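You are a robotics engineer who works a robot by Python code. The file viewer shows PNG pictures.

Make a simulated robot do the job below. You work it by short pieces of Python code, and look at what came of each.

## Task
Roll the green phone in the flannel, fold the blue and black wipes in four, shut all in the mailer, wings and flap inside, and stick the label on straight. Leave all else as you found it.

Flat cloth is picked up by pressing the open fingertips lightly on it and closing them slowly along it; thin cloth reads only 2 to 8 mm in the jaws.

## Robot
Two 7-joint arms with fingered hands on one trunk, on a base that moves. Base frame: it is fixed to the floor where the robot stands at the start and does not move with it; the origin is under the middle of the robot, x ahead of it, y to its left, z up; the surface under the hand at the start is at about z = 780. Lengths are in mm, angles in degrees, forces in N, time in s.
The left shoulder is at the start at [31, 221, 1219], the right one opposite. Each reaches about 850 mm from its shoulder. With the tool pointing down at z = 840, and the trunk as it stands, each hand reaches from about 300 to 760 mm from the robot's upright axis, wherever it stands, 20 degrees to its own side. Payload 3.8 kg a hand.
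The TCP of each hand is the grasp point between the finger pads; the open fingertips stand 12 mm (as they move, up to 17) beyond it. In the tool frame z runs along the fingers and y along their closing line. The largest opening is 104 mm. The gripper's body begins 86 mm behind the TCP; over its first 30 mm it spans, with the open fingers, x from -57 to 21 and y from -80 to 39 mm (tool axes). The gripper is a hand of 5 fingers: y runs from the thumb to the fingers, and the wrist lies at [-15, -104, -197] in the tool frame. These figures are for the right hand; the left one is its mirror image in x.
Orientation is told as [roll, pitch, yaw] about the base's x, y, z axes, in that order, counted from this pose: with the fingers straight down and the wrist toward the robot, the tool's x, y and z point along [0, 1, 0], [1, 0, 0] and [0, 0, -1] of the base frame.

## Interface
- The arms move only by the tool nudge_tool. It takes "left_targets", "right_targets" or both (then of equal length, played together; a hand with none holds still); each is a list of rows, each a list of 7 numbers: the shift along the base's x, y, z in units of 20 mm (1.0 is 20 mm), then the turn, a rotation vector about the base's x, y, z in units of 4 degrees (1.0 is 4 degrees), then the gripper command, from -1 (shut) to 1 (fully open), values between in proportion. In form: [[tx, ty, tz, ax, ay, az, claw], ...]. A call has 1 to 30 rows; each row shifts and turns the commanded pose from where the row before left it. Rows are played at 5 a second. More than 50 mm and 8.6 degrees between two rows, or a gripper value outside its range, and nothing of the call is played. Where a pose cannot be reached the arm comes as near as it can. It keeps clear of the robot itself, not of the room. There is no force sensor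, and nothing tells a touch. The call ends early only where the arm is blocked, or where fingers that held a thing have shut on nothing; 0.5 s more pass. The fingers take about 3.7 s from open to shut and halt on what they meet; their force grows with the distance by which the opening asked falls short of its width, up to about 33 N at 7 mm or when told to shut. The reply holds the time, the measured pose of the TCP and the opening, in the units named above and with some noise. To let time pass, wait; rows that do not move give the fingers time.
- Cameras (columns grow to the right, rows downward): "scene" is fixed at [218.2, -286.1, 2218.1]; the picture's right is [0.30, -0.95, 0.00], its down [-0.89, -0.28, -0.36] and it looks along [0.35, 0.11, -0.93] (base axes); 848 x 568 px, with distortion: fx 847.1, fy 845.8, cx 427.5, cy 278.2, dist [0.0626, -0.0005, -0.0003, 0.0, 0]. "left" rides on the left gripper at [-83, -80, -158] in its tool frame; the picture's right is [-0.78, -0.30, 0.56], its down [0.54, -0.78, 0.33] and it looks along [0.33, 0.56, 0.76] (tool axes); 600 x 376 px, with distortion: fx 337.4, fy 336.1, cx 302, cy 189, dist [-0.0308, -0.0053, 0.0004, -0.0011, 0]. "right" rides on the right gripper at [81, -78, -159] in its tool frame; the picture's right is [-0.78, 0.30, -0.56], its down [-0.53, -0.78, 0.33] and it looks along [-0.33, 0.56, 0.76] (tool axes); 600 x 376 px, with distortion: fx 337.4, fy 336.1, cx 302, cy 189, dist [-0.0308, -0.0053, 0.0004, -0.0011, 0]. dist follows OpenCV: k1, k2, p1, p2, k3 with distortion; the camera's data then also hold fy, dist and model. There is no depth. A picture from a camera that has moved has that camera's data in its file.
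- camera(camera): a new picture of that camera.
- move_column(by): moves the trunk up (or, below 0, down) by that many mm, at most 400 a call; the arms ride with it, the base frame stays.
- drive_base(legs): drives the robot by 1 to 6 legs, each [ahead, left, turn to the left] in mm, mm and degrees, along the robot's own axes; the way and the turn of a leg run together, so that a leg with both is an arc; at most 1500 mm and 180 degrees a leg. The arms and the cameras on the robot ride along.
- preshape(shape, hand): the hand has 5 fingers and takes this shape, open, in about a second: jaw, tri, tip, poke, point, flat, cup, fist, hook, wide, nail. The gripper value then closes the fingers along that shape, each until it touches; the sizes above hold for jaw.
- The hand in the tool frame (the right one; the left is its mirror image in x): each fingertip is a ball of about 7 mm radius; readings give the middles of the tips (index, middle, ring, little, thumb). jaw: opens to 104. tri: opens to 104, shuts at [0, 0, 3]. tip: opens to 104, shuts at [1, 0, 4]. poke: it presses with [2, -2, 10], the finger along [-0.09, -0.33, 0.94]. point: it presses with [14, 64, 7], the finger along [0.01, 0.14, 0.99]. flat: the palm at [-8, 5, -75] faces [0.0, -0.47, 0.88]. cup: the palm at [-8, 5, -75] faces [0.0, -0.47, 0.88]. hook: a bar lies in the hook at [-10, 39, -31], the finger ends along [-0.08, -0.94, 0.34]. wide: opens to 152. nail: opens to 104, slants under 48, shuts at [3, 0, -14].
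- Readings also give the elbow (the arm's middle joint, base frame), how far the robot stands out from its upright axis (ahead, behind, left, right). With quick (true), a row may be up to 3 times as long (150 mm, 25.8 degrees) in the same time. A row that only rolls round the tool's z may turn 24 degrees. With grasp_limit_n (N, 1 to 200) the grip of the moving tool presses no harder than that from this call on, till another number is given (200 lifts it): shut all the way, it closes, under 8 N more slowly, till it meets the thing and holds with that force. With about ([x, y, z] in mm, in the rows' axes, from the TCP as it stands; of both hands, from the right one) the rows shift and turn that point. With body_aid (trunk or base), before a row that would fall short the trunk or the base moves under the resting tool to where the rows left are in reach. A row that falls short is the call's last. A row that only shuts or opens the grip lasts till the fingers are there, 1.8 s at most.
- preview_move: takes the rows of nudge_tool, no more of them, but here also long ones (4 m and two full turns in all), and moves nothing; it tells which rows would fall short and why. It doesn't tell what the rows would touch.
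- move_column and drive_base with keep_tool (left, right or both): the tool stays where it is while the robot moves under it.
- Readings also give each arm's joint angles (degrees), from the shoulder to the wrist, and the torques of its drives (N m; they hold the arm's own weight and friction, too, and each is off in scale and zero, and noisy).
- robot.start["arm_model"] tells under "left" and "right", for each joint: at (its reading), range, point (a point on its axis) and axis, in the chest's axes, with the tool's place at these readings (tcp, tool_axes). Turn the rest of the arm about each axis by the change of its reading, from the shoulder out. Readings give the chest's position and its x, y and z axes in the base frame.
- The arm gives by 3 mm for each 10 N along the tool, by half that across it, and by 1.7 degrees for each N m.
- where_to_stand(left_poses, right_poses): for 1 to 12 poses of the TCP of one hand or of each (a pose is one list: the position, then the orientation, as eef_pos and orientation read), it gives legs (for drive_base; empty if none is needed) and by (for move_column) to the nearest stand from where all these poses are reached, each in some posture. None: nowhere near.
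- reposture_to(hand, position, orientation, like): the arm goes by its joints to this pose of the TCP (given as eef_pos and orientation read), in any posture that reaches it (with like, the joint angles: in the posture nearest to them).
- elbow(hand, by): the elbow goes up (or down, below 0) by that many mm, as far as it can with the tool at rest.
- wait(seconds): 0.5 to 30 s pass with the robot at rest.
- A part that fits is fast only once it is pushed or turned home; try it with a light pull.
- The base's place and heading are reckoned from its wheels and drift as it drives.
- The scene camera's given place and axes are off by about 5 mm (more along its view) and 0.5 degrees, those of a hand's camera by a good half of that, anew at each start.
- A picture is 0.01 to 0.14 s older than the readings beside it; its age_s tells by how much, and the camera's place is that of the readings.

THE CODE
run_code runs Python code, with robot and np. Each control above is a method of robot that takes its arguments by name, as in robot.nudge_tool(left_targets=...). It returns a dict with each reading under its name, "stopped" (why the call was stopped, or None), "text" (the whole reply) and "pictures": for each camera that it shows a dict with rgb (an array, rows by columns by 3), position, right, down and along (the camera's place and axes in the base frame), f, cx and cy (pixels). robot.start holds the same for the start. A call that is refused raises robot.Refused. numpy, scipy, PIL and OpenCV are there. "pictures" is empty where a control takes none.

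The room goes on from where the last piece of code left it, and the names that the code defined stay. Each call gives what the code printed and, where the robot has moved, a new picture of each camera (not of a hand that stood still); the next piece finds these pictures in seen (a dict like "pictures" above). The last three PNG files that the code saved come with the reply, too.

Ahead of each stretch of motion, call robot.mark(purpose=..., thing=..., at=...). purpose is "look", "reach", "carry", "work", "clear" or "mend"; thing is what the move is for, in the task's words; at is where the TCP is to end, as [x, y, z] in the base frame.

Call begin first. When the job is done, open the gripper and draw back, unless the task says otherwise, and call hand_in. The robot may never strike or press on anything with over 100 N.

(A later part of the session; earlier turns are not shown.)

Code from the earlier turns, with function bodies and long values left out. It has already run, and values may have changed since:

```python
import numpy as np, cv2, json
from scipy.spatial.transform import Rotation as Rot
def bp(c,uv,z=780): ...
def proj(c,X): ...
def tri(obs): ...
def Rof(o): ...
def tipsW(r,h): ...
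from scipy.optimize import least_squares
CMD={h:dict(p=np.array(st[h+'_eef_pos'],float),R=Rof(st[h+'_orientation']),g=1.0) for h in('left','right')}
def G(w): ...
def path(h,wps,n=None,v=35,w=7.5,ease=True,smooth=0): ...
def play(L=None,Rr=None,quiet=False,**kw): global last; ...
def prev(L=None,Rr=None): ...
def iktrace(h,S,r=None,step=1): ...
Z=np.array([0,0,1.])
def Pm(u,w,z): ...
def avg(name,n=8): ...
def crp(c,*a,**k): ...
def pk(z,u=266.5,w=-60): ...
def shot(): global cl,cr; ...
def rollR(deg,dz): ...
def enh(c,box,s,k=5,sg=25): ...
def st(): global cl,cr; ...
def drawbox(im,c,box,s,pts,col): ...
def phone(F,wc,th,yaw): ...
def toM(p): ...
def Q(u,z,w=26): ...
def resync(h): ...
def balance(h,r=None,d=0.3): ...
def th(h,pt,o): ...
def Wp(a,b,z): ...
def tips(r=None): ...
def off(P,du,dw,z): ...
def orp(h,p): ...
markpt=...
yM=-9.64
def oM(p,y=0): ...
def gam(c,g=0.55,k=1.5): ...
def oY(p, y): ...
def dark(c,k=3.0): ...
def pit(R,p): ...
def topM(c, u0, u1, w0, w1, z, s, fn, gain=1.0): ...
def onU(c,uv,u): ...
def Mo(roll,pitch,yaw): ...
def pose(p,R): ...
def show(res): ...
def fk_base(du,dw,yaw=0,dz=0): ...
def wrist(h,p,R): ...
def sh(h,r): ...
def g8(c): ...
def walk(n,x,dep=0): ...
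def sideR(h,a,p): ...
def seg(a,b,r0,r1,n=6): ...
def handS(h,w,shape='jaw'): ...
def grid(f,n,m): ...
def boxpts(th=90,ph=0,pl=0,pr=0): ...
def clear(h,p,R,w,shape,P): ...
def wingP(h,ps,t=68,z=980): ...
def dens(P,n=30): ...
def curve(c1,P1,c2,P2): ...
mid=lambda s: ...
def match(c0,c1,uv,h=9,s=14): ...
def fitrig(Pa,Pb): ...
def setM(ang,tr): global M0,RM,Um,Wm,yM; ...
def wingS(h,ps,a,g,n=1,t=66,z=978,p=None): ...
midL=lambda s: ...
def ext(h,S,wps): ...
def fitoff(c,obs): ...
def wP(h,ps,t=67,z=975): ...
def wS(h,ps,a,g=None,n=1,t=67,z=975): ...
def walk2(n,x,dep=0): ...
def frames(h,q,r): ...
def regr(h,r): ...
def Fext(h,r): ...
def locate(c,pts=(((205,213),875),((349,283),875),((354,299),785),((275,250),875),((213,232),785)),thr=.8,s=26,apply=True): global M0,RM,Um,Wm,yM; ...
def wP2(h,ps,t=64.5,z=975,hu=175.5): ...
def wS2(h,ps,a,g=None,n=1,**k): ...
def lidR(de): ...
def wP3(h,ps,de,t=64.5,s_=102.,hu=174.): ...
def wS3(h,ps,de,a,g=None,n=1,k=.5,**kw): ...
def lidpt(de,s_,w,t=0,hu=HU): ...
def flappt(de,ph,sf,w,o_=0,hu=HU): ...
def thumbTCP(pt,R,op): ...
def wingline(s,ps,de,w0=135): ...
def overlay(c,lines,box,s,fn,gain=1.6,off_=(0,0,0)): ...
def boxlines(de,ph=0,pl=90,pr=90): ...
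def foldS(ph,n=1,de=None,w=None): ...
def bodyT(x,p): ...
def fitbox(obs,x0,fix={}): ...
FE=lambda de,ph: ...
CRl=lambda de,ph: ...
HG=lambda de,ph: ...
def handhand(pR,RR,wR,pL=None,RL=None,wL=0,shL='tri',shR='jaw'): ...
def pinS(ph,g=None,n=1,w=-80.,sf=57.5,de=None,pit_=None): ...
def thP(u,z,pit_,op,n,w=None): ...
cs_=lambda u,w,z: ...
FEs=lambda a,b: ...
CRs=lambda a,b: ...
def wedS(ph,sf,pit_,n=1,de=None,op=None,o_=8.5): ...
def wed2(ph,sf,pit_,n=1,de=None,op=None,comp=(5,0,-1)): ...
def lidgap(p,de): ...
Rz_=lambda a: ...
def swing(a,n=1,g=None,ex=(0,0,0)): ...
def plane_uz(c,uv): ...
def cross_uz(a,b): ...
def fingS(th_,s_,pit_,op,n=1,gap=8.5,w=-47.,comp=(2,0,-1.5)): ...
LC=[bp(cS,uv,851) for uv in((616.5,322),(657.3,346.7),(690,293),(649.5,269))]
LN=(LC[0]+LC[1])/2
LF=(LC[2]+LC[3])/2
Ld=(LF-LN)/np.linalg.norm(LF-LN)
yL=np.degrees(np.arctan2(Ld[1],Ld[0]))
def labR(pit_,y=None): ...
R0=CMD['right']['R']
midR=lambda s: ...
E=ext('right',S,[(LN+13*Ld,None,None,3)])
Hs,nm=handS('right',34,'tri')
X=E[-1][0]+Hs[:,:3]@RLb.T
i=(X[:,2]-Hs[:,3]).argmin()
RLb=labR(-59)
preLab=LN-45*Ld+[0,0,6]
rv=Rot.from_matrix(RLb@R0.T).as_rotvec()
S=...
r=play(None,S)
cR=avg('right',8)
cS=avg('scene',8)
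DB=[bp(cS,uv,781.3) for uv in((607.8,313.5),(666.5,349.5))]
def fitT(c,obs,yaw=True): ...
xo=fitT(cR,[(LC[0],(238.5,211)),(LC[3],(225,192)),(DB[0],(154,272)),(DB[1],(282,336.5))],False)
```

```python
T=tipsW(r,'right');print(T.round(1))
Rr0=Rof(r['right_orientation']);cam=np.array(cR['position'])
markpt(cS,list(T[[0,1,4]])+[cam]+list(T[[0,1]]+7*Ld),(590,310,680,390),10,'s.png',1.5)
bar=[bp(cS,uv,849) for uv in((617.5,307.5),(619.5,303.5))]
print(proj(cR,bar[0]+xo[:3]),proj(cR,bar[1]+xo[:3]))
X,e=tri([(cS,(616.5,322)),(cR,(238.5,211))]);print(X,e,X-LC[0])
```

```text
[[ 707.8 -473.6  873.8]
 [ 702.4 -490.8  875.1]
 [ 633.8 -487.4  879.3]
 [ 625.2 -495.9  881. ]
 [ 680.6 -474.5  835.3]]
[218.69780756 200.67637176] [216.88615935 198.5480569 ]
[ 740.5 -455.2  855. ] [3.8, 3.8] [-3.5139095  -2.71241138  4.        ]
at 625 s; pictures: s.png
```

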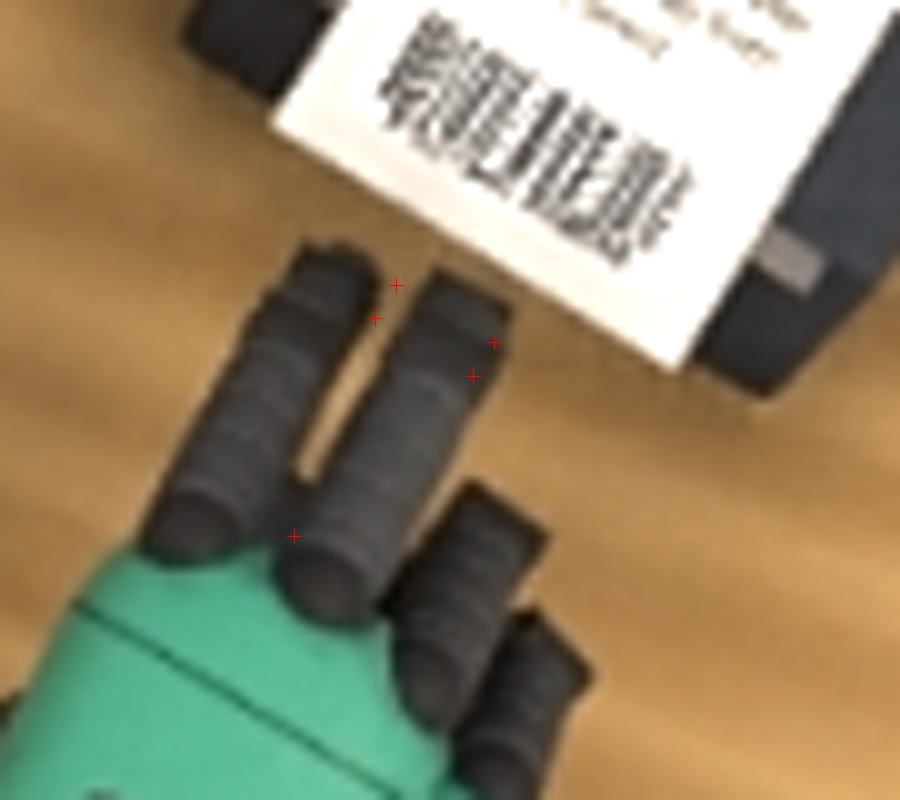

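```python
resync('right')
Lleft=np.cross(Z,Ld);LNa=LN-4*Ld-7.5*Lleft+[0,0,3.5]
gl=LNa+14.5*Ld+[0,0,1]
r=play(None,path('right',[(gl-30*Ld+[0,0,1],None,G(28),2),(gl,None,G(22),3)]),quiet=True)
cR=avg('right',4);crp(cR,170,150,380,340,4.5,'r0.png',gain=1.8)
r=play(None,path('right',[(None,None,-1,1)]),grasp_limit_n=10)
print(r['right_gripper_width'],Fext('right',r)[0],tipsW(r,'right')[[0,1,4]].round(1))
cR=avg('right',4);crp(cR,170,150,380,340,4.5,'r.png',gain=1.8)
cS=avg('scene',6);crp(cS,590,240,720,390,6.5,'s.png',gain=1.2)
```

```text
right [741.8, -499.2, 859.2] [0.3, -59.7, -16.7] w 1.2 err [0.8 0.4 3.7] q [84, 77, -79, 89, -52, -29, 138]
1.2 [ 2.4 -0.3  3.8] [[ 750.6 -493.2  863.3]
 [ 745.9 -509.8  863. ]
 [ 740.9 -498.6  852.9]]
at 628 s; pictures: scene, right, r0.png, r.png, s.png
```

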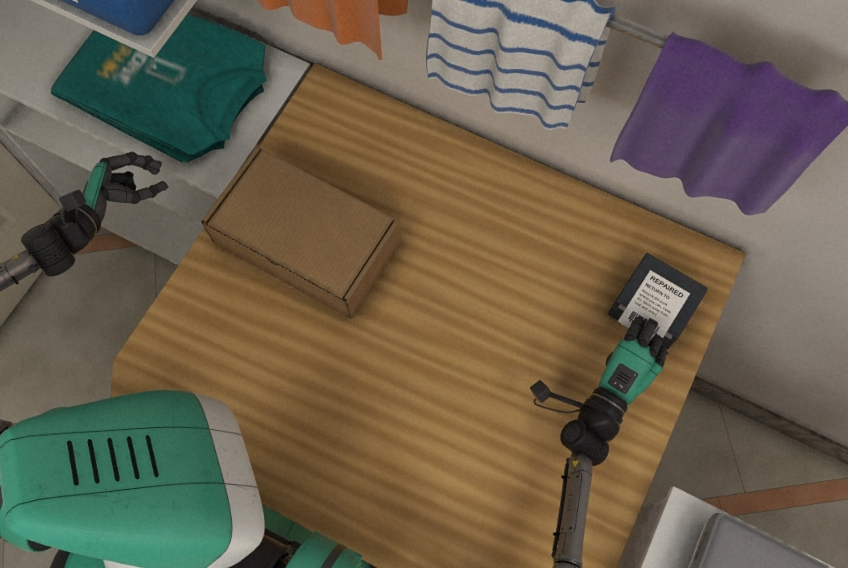

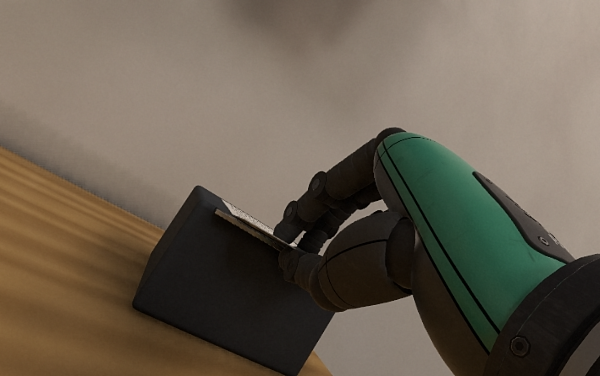

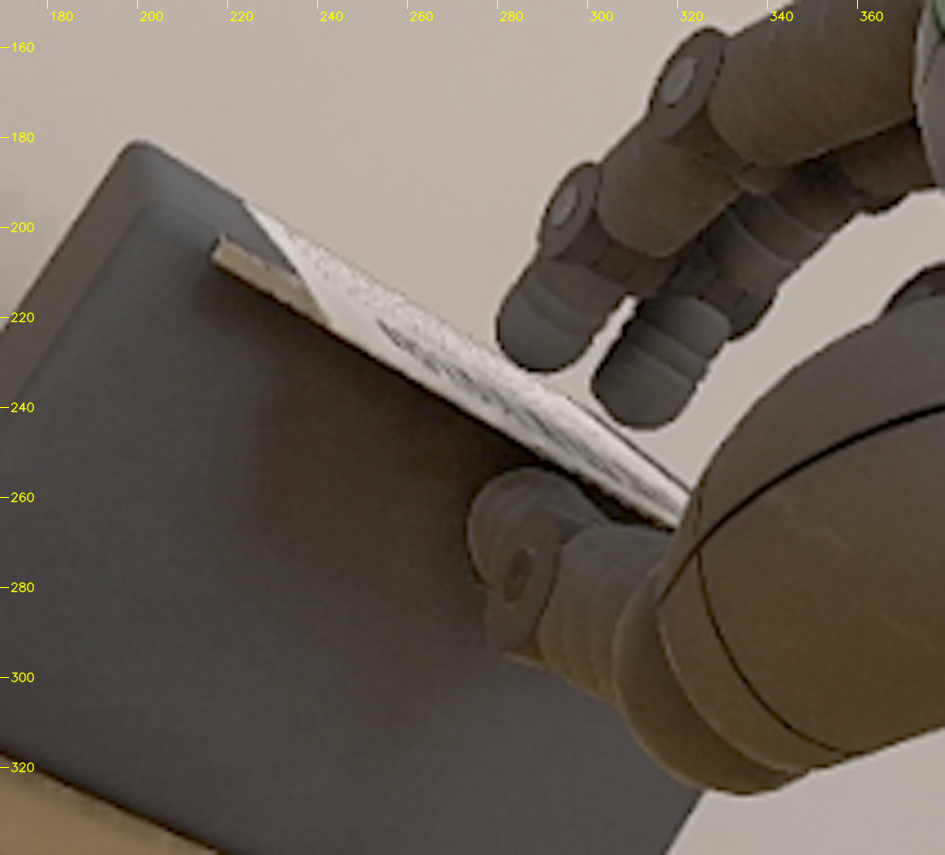

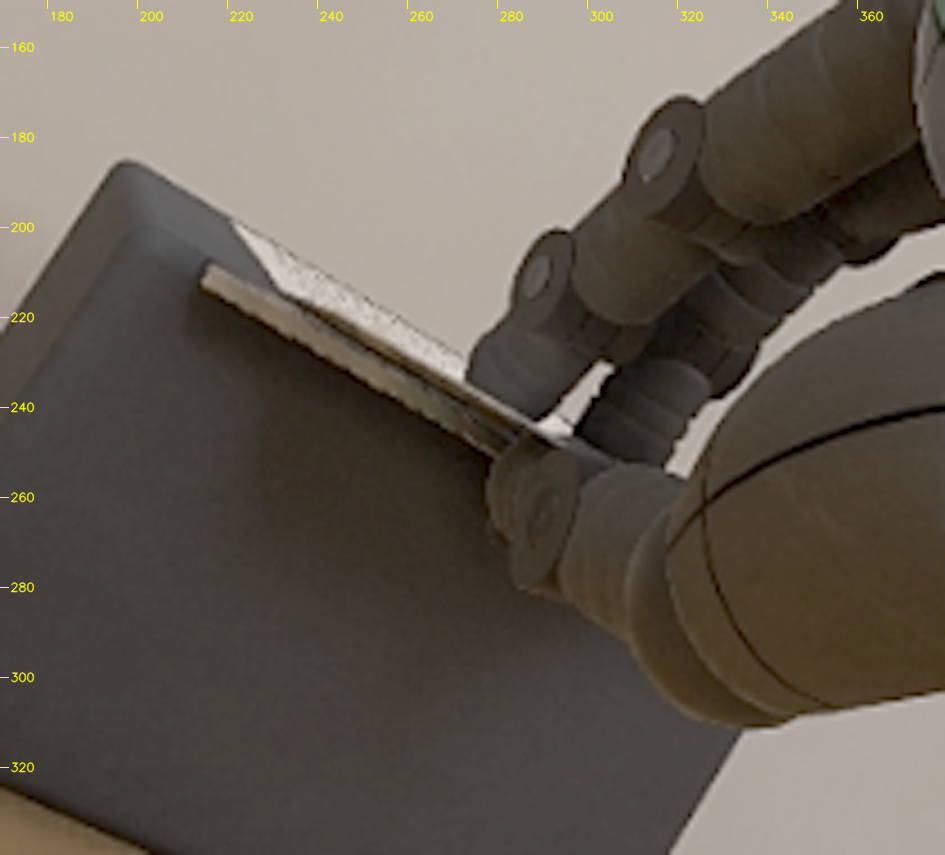

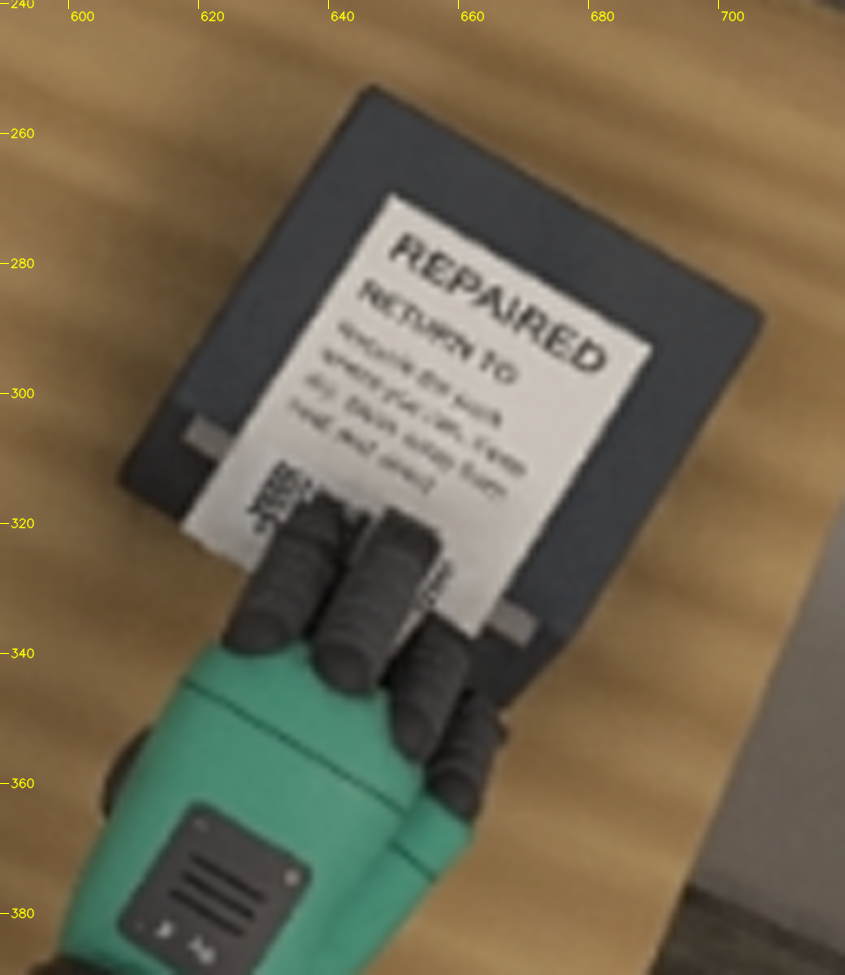

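```python
robot.mark(purpose='work',thing='label',at=[float(a) for a in gl+20*Ld+[0,0,80]])
r=play(None,path('right',[(gl+[0,0,7],None,None,1),(gl+1*Ld+[0,0,13],None,None,1),(gl+2.5*Ld+[0,0,19],None,None,1),(gl+4.5*Ld+[0,0,26],None,None,1)]))
print(r['right_gripper_width'],Fext('right',r)[0])
cR=avg('right',4);crp(cR,130,170,380,376,4,'r.png',gain=1.8)
cS=avg('scene',6);crp(cS,590,240,720,390,6.5,'s.png',gain=1.2)
```

```text
right [745.1, -500.4, 881.5] [0.3, -59.2, -16.6] w 0.4 err [-0.2  0.5  0. ] q [86, 78, -78, 89, -47, -26, 133]
0.4 [-1.  -0.1 -0.6]
at 629 s; pictures: scene, right, r.png, s.png
```

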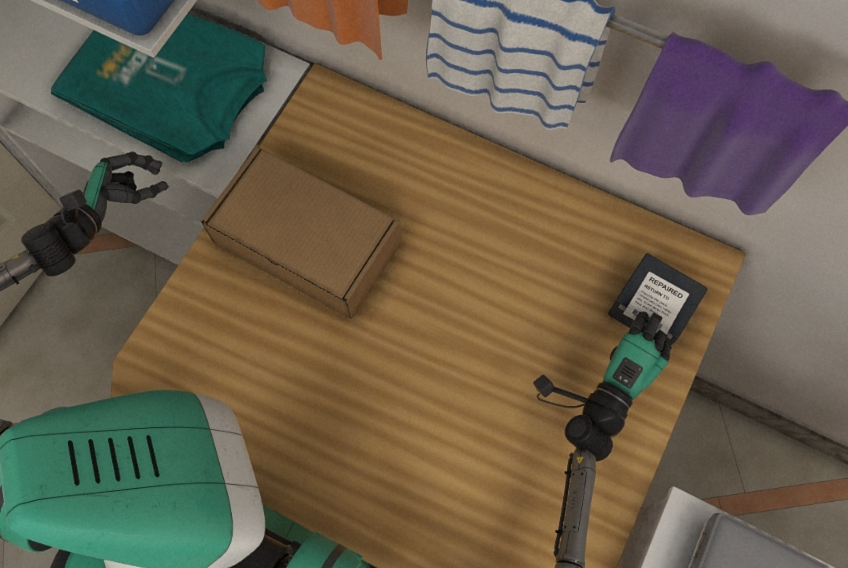

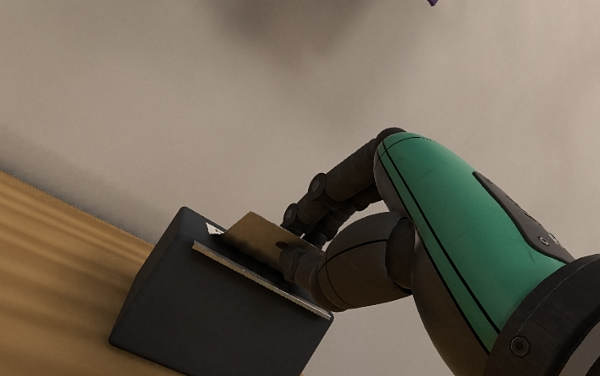

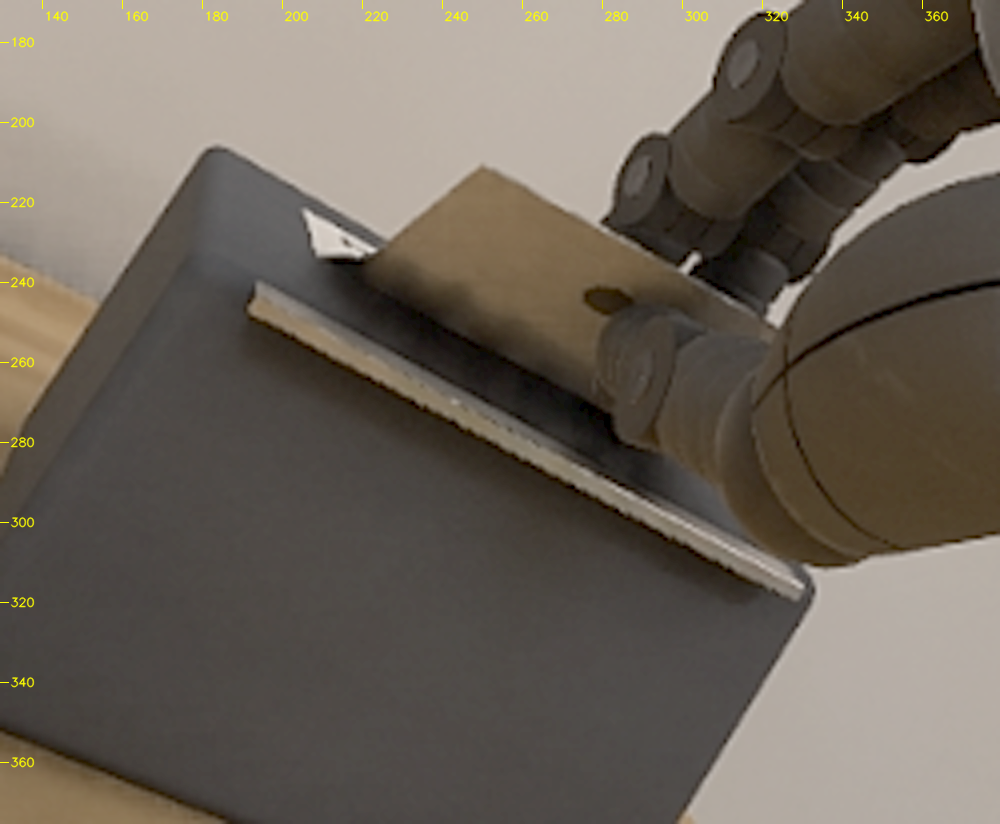

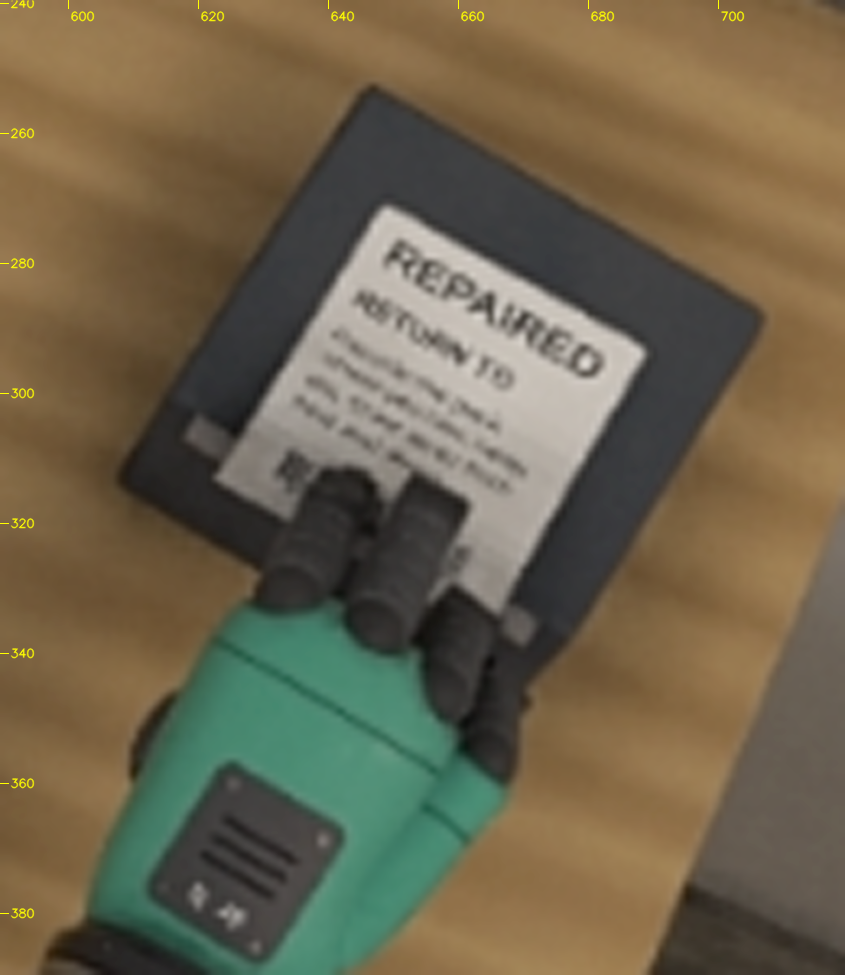

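```python
robot.mark(purpose='carry',thing='label',at=[float(a) for a in Pm(45,0,900)])
S=path('right',[(gl+7*Ld+[0,0,42],None,None,1),(gl+8*Ld+[0,0,62],None,None,1),(gl+4*Ld+[0,4,86],None,None,1),(gl-8*Ld+[0,16,110],None,None,1),(gl+[-25,50,128],labR(-59,-16),None,1),(gl+[-38,85,135],labR(-59,-15.5),None,1),(gl+[-46,115,137],labR(-59,-15),None,1)])
r=play(None,S)
print(r['right_gripper_width'],Fext('right',r)[0])
cR=avg('right',4);crp(cR,130,170,380,376,4,'r.png',gain=1.8)
cS=avg('scene',8);crp(cS,520,220,720,390,5,'s.png',gain=1.2)
```

```text
right [695.4, -384.4, 992.3] [0.3, -59.2, -15.4] w 0.4 err [ 0.4  0.2 -0.2] q [98, 87, -75, 119, -6, -38, 94]
0.4 [-1.7 -0.4 -0.7]
at 631 s; pictures: scene, right, r.png, s.png
```

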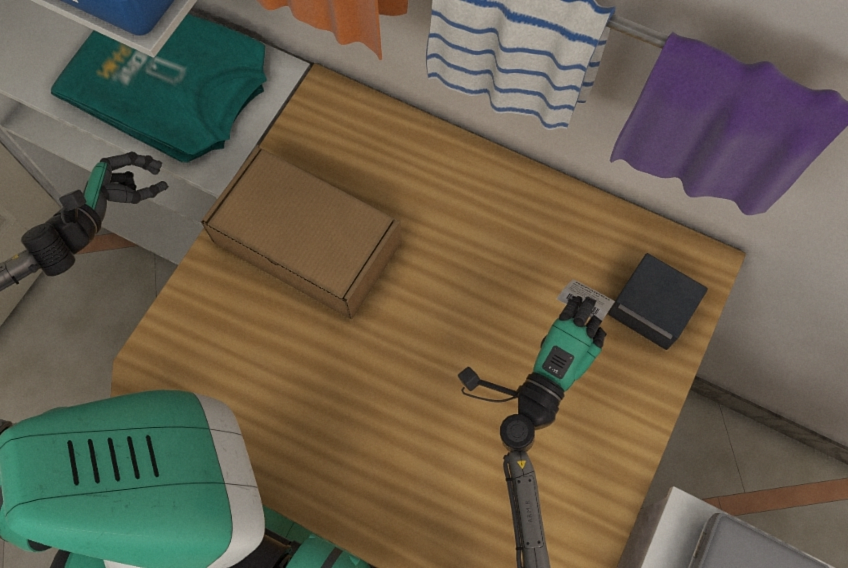

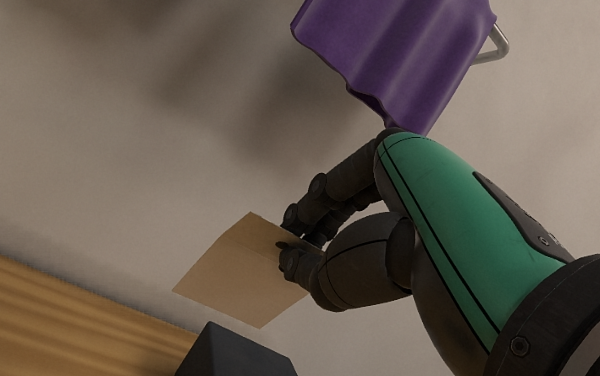

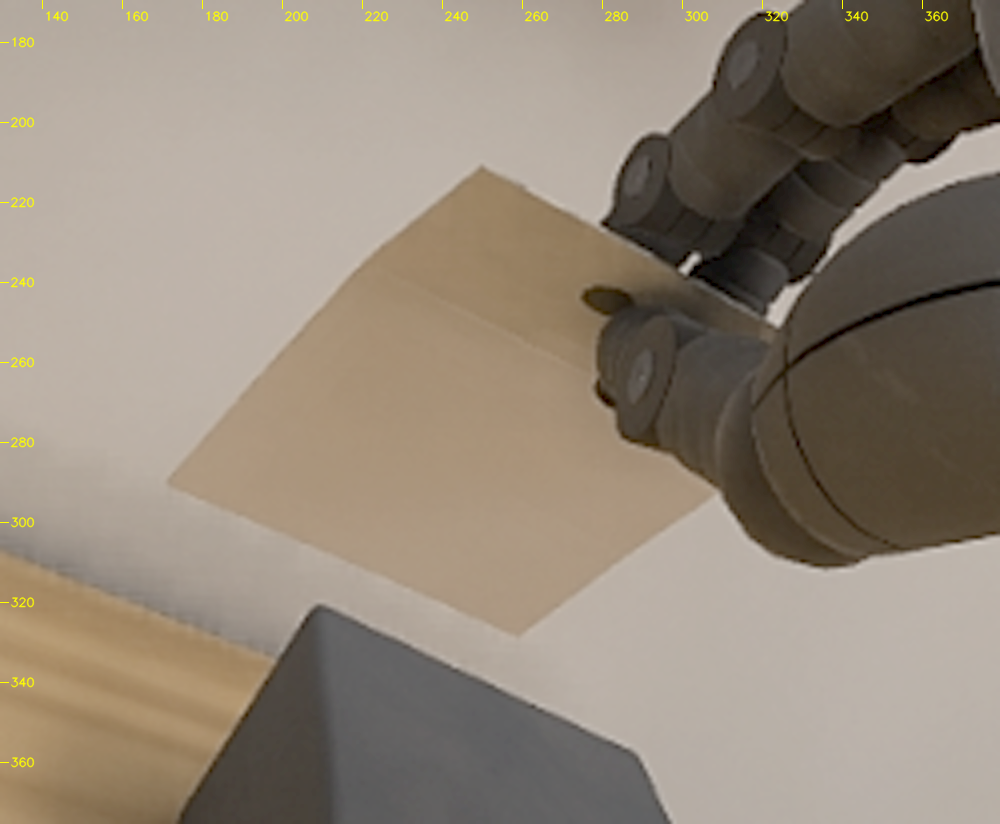

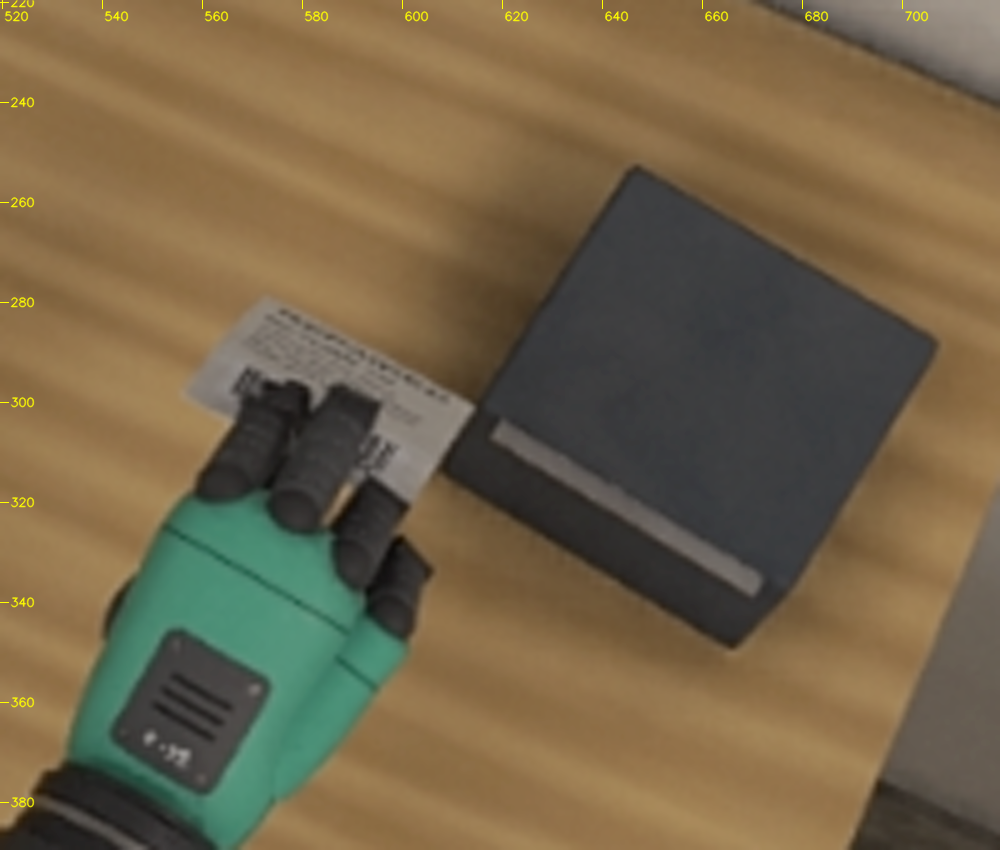

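```python
pH=np.array(r['right_eef_pos']);oH=r['right_orientation'];RzH=Rot.from_euler('z',oH[2],degrees=True).as_matrix()
def labpts(x):
    # x: along,left,z of near edge centre; yaw; roll; slope at near end; slope of the far part
    a0,a1=np.radians(x[5:7]);s=np.linspace(0,114.5,116);an=np.interp(s,[0,28,50,114.5],[a0,a0,a1-np.radians(3),a1+np.radians(2)])
    c=np.c_[np.cumsum(np.cos(an))-np.cos(a0),0*s,-np.cumsum(np.sin(an))+np.sin(a0)]*(114.5/115)
    Rq=Rot.from_euler('xz',[x[4],x[3]],degrees=True).as_matrix()
    f=lambda i,sd:pH+RzH@(x[:3]+Rq@(c[i]+[0,sd*38.3,0]))
    return f
def dline(a,b,uv): n=np.array([b[1]-a[1],a[0]-b[0]]);return n@(np.array(uv)-a)/np.linalg.norm(n)
def fres(x):
    f=labpts(x[:7]);P=lambda i,sd:proj(cR,f(i,sd));so=np.r_[x[7:9],0];Q=lambda i,sd:proj(cS,f(i,sd)+so)
    return np.r_[P(0,1)-(250,211),P(-1,1)-(171,290),P(-1,-1)-(259,328.5),dline(P(0,1),P(0,-1),(320,250)),dline(P(60,-1),P(80,-1),(308,293)),dline(P(25,1),P(40,1),(218,237.5)),
      2*(Q(0,1)-(556.5,298)),2*(Q(-1,1)-(572.5,278.5)),2*(Q(-1,-1)-(614.5,301)),x[4]*.3,(x[7:9]-[5,7])*.3]
s=least_squares(fres,[-12,0,8,0,0,35,52,5,7]);xl=s.x;print(xl.round(1),s.fun.round(1))
f=labpts(xl[:7]);print([(RzH.T@(f(i,sd)-pH)).round(1) for i,sd in((0,1),(0,-1),(-1,1),(-1,-1))])
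cS=avg('scene',16);crp(cS,190,135,410,325,4.5,'s.png',gain=1.5)
```

```text
[-8.9 -0.8  6.4  0.9 -1.7 35.9 53.5  1.6  7.5] [ 1.  -0.2 -0.7  0.3 -0.4  0.3  0.3  0.4  0.  -1.3 -0.1  0.7 -0.4  0.8
  0.2 -0.5 -1.   0.2]
[array([-9.5, 37.5,  5.3]), array([ -8.4, -39.1,   7.5]), array([ 67.9,  36.3, -77.7]), array([ 69. , -40.3, -75.5])]
at 631 s; pictures: s.png
```

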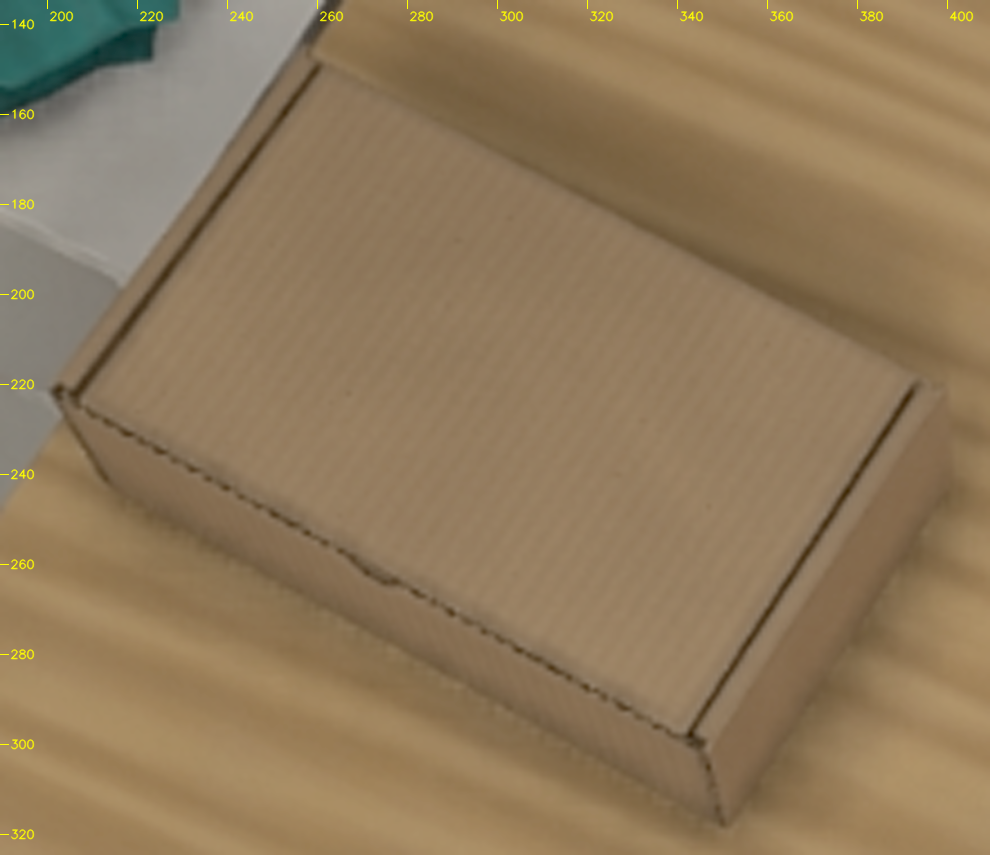

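```python
def hd(a,b,z=875): v=bp(cS,b,z)-bp(cS,a,z);return np.degrees(np.arctan2(v[1],v[0]))
hs=[hd((206.5,222.5),(260.7,149)),hd((342.7,298),(393,219.5)),hd((210,226),(340,297.5))+90];print(np.round(hs,2),yM)
print([toM(bp(cS,uv,875)) for uv in((206.5,222.5),(260.7,149),(342.7,298),(393,219.5))])
yLid=float(np.mean(hs))
def layR(pit_): return Rot.from_euler('z',yLid-0.9,degrees=True).as_matrix()@Rot.from_euler('x',1.5,degrees=True).as_matrix()@Rof([0,pit_,0])
resync('right')
hov=Pm(76,-3,975)
S=path('right',[((CMD['right']['p']+hov)/2+[-10,0,8],labR(-60,-14),None,8),(hov+[0,-25,4],layR(-61),None,7),(hov,layR(-61),None,2)],smooth=2)
E=ext('right',S,[(Pm(76,-3,951),None,None,2),(Pm(42,-3,893),layR(-55),None,5)])
iktrace('right',E,step=3);print(handhand(E[-1][0],E[-1][1],0,wL=22))
pv=prev(None,E)
```

```text
[-12.33 -12.   -12.41] -12.655501561886515
[array([  1.4, 135.8, 875. ]), array([168.9, 136.7, 875. ]), array([   1.6, -141.8,  875. ]), array([ 168.6, -139.9,  875. ])]
0 [ 697. -353.  992.] [  0. -59. -15.] [ 98.  84. -75. 122.  -5. -44.  92.] 0.0 0.0 elbow [ 177. -442.  986.]
3 [ 702. -259.  992.] [  0. -59. -15.] [ 99.  72. -76. 128.  -5. -60.  88.] 0.0 0.0 elbow [ 235. -434.  975.]
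6 [ 707. -165.  992.] [  0. -60. -14.] [100.  56. -78. 128.  -8. -76.  85.] 0.0 0.0 elbow [ 311. -401.  964.]
9 [718. -70. 988.] [  1. -60. -15.] [101.  37. -80. 122. -11. -88.  83.] 0.0 0.0 elbow [ 385. -338.  955.]
12 [732.  27. 983.] [  2. -61. -15.] [101.  18. -83. 109. -15. -94.  84.] 0.0 0.0 elbow [ 435. -254.  952.]
15 [741. 103. 977.] [  3. -61. -16.] [102.   3. -85.  96. -16. -96.  85.] 0.0 0.0 elbow [ 453. -182.  952.]
18 [741. 116. 951.] [  3. -61. -16.] [100.   1. -87.  93. -18. -96.  87.] 0.0 0.0 elbow [ 452. -169.  941.]
21 [721. 121. 916.] [  3. -57. -15.] [ 97.   1. -88.  96. -18. -99.  88.] 0.0 0.0 elbow [ 449. -169.  925.]
23 [708. 124. 893.] [  3. -55. -15.] [  95.    1.  -89.   98.  -18. -101.   89.] 0.0 0.0 elbow [ 446. -168.  914.]
(121, 'cam', 'thumb')
every row is in reach
right fingertips at the last pose, as now bent (base frame): [[715.0, 131.0, 894.0], [712.0, 114.0, 895.0], [647.0, 112.0, 926.0], [640.0, 101.0, 927.0], [706.0, 125.0, 887.0]]
at 631 s; pictures: scene
```

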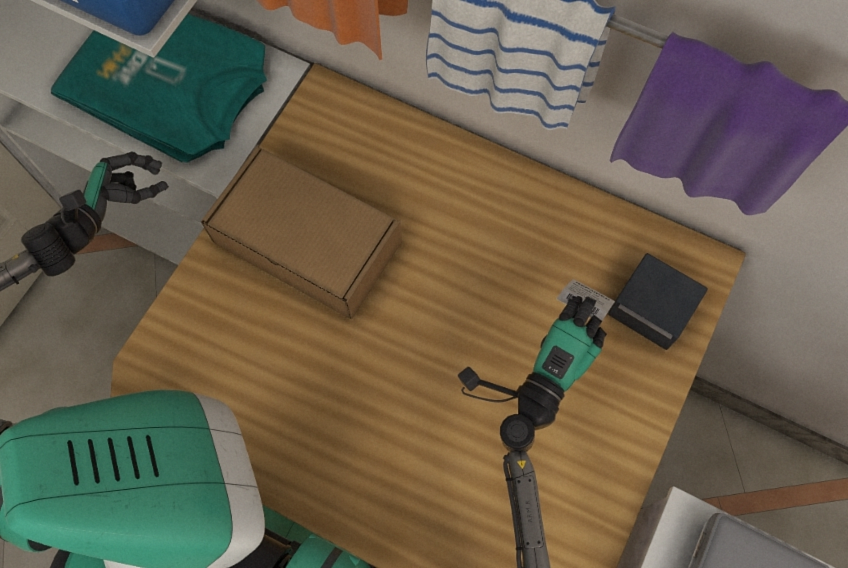

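```python
r=play(None,S)
print(r['right_gripper_width'])
cR=avg('right',6);crp(cR,60,120,400,376,3,'r.png',gain=1.8)
cS=avg('scene',16);crp(cS,225,150,345,270,8,'s.png',gain=1.3)
```

```text
right [740.8, 117.2, 974.5] [3.0, -61.2, -15.9] w 0.0 err [-0.5  0.9 -0.5] q [104, 1, -87, 94, -14, -97, 87]
0.0
at 635 s; pictures: scene, right, r.png, s.png
```

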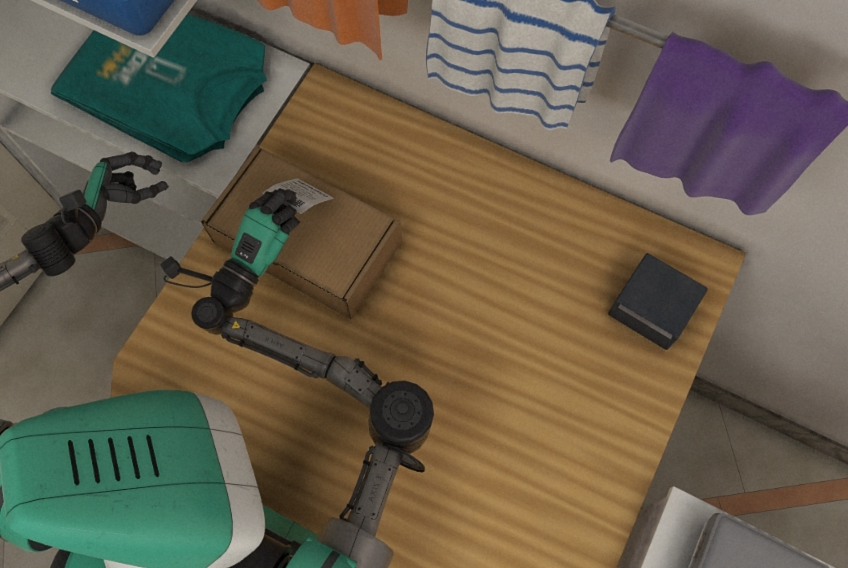

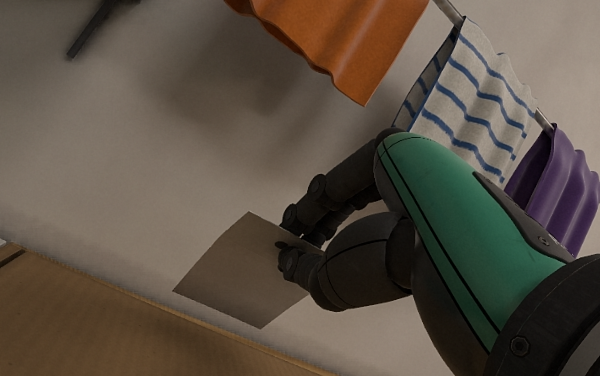

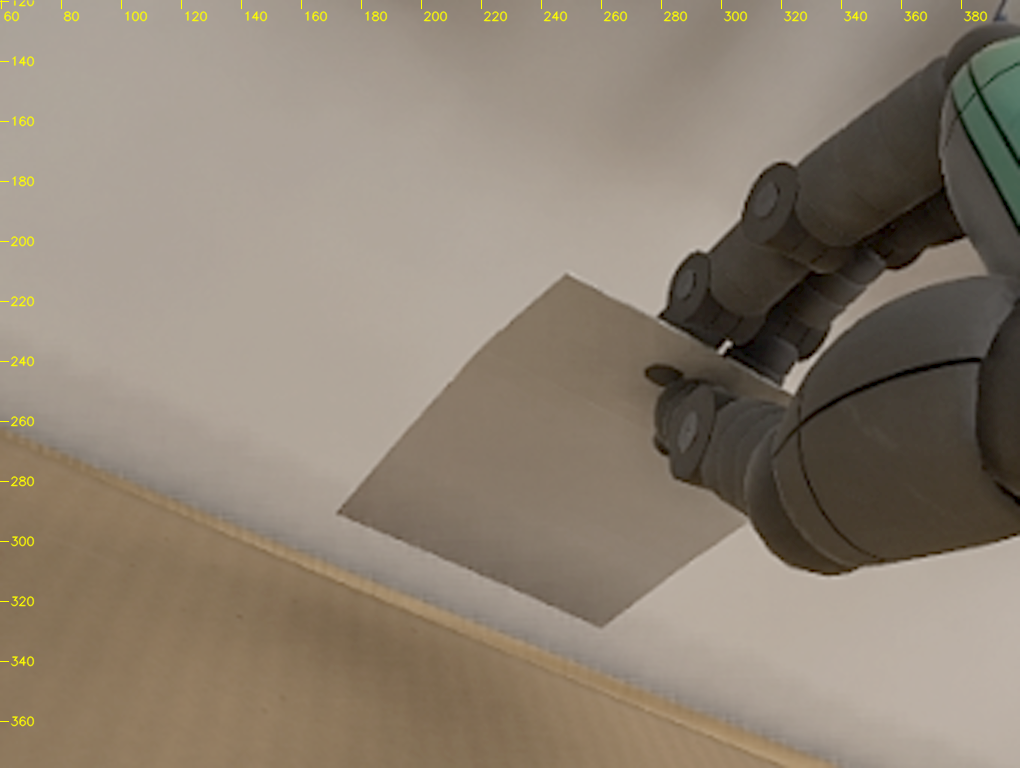

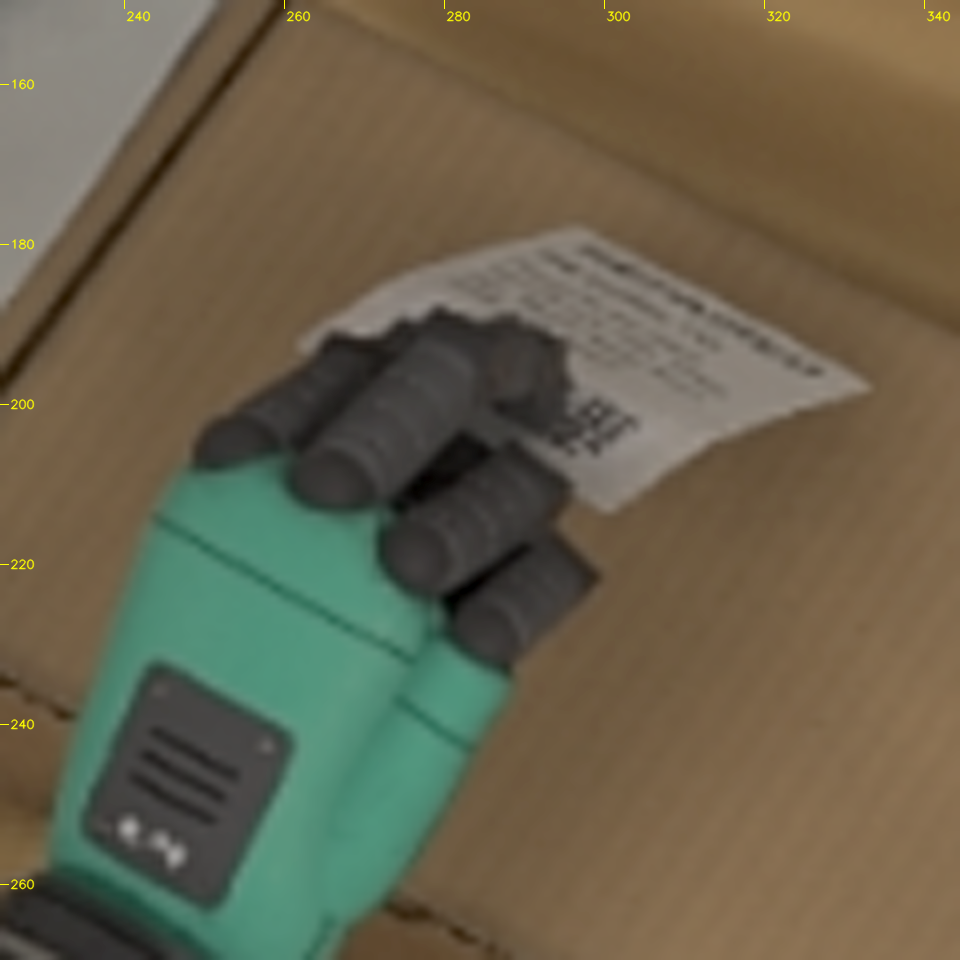

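```python
for a,b,z in(((296.7,177.6),(333.7,198),900),((261.3,192.7),(300.7,213.7),981)):
    A_,B_=bp(cS,a,z),bp(cS,b,z);print(toM(A_),toM(B_),np.linalg.norm(A_-B_).round(1),round(hd(a,b,z)+90-yLid,2))
pH=np.array(r['right_eef_pos']);RzH=Rot.from_euler('z',yLid,degrees=True).as_matrix()
def fres(x):
    f=labpts(x[:7]);P=lambda i,sd:proj(cR,f(i,sd));so=np.r_[x[7:9],0];Q=lambda i,sd:proj(cS,f(i,sd)+so)
    return np.r_[P(0,1)-(248.3,210.7),P(-1,1)-(172,290.3),P(-1,-1)-(260,329),dline(P(0,1),P(0,-1),(320,249)),dline(P(60,-1),P(80,-1),(308,294)),dline(P(25,1),P(40,1),(218,238)),
      2*(Q(0,1)-(261.3,192.7)),2*(Q(0,-1)-(300.7,213.7)),2*(Q(-1,1)-(296.7,177.6)),2*(Q(-1,-1)-(333.7,198)),x[4]*.1,(x[7:9]-[1,5])*.3]
s=least_squares(fres,xl);xl2=s.x;print(xl2.round(1),s.fun.round(1))
f=labpts(xl2[:7]);print([toM(f(i,sd)) for i,sd in((0,1),(0,-1),(-1,1),(-1,-1))],toM(pH))
a_,b_=bp(cR,(100,281),875),bp(cR,(300,361.5),875);print('lid back edge, hand camera',toM(a_),toM(b_))
```

```text
[143.8  39.2 900. ] [142.7 -37.4 900. ] 76.6 -1.2
[ 61.8  39.7 981. ] [ 62.3 -35.8 981. ] 75.5 -0.03
[-10.6   0.3   6.1  -1.   -1.   35.1  50.2  -1.4   4.9] [ 0.9 -0.3 -0.8  0.3  0.3 -0.4  0.7  0.1  0.2 -0.4 -0.7 -0.5  0.4  0.5
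  0.5  0.5 -0.4 -0.1 -0.7 -0. ]
[array([ 65.1,  36.3, 979.9]), array([ 64.3, -40.3, 981.3]), array([146.1,  34. , 900.1]), array([145.3, -42.6, 901.4])] [ 75.3  -2.2 974.5]
lid back edge, hand camera [175.8  78.4 875. ] [ 185.  -117.3  875. ]
at 635 s; pictures: none, as the robot has not moved
```

```python
resync('right')
def layR(pit_): return Rot.from_euler('z',yLid-0.1,degrees=True).as_matrix()@Rot.from_euler('x',2.2,degrees=True).as_matrix()@Rof([0,pit_,0])
eU=np.array([np.cos(np.radians(yLid)),np.sin(np.radians(yLid)),0]);eW=np.cross(Z,eU)
FEd=Pm(145,-5,875)
def layP(h_,ext_): return FEd-ext_*eU+[0,0,h_]
S=path('right',[(layP(88,70.5),layR(-61),None,1),(layP(79,70.5),None,None,1),(layP(73,71.5),None,None,1),(layP(66,77.5),None,None,1),(layP(58,83.5),None,None,1),(layP(50,88),None,None,1),(layP(42,91.3),layR(-60),None,1),(layP(34,94),layR(-59),None,1)])
robot.mark(purpose='carry',thing='label',at=[float(a) for a in layP(19,98)])
r=play(None,S)
print(r['right_gripper_width'],Fext('right',r)[0])
cR=avg('right',6);crp(cR,60,120,400,376,3,'r.png',gain=1.8)
cS=avg('scene',12);crp(cS,225,150,345,270,8,'s.png',gain=1.3)
```

```text
right [716.6, 119.3, 909.3] [4.5, -59.0, -16.3] w 0.0 err [0.2 0.1 0.3] q [98, 2, -92, 98, -18, -100, 92]
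0.0 [ 0.7  0.3 -0.7]
at 637 s; pictures: scene, right, r.png, s.png
```

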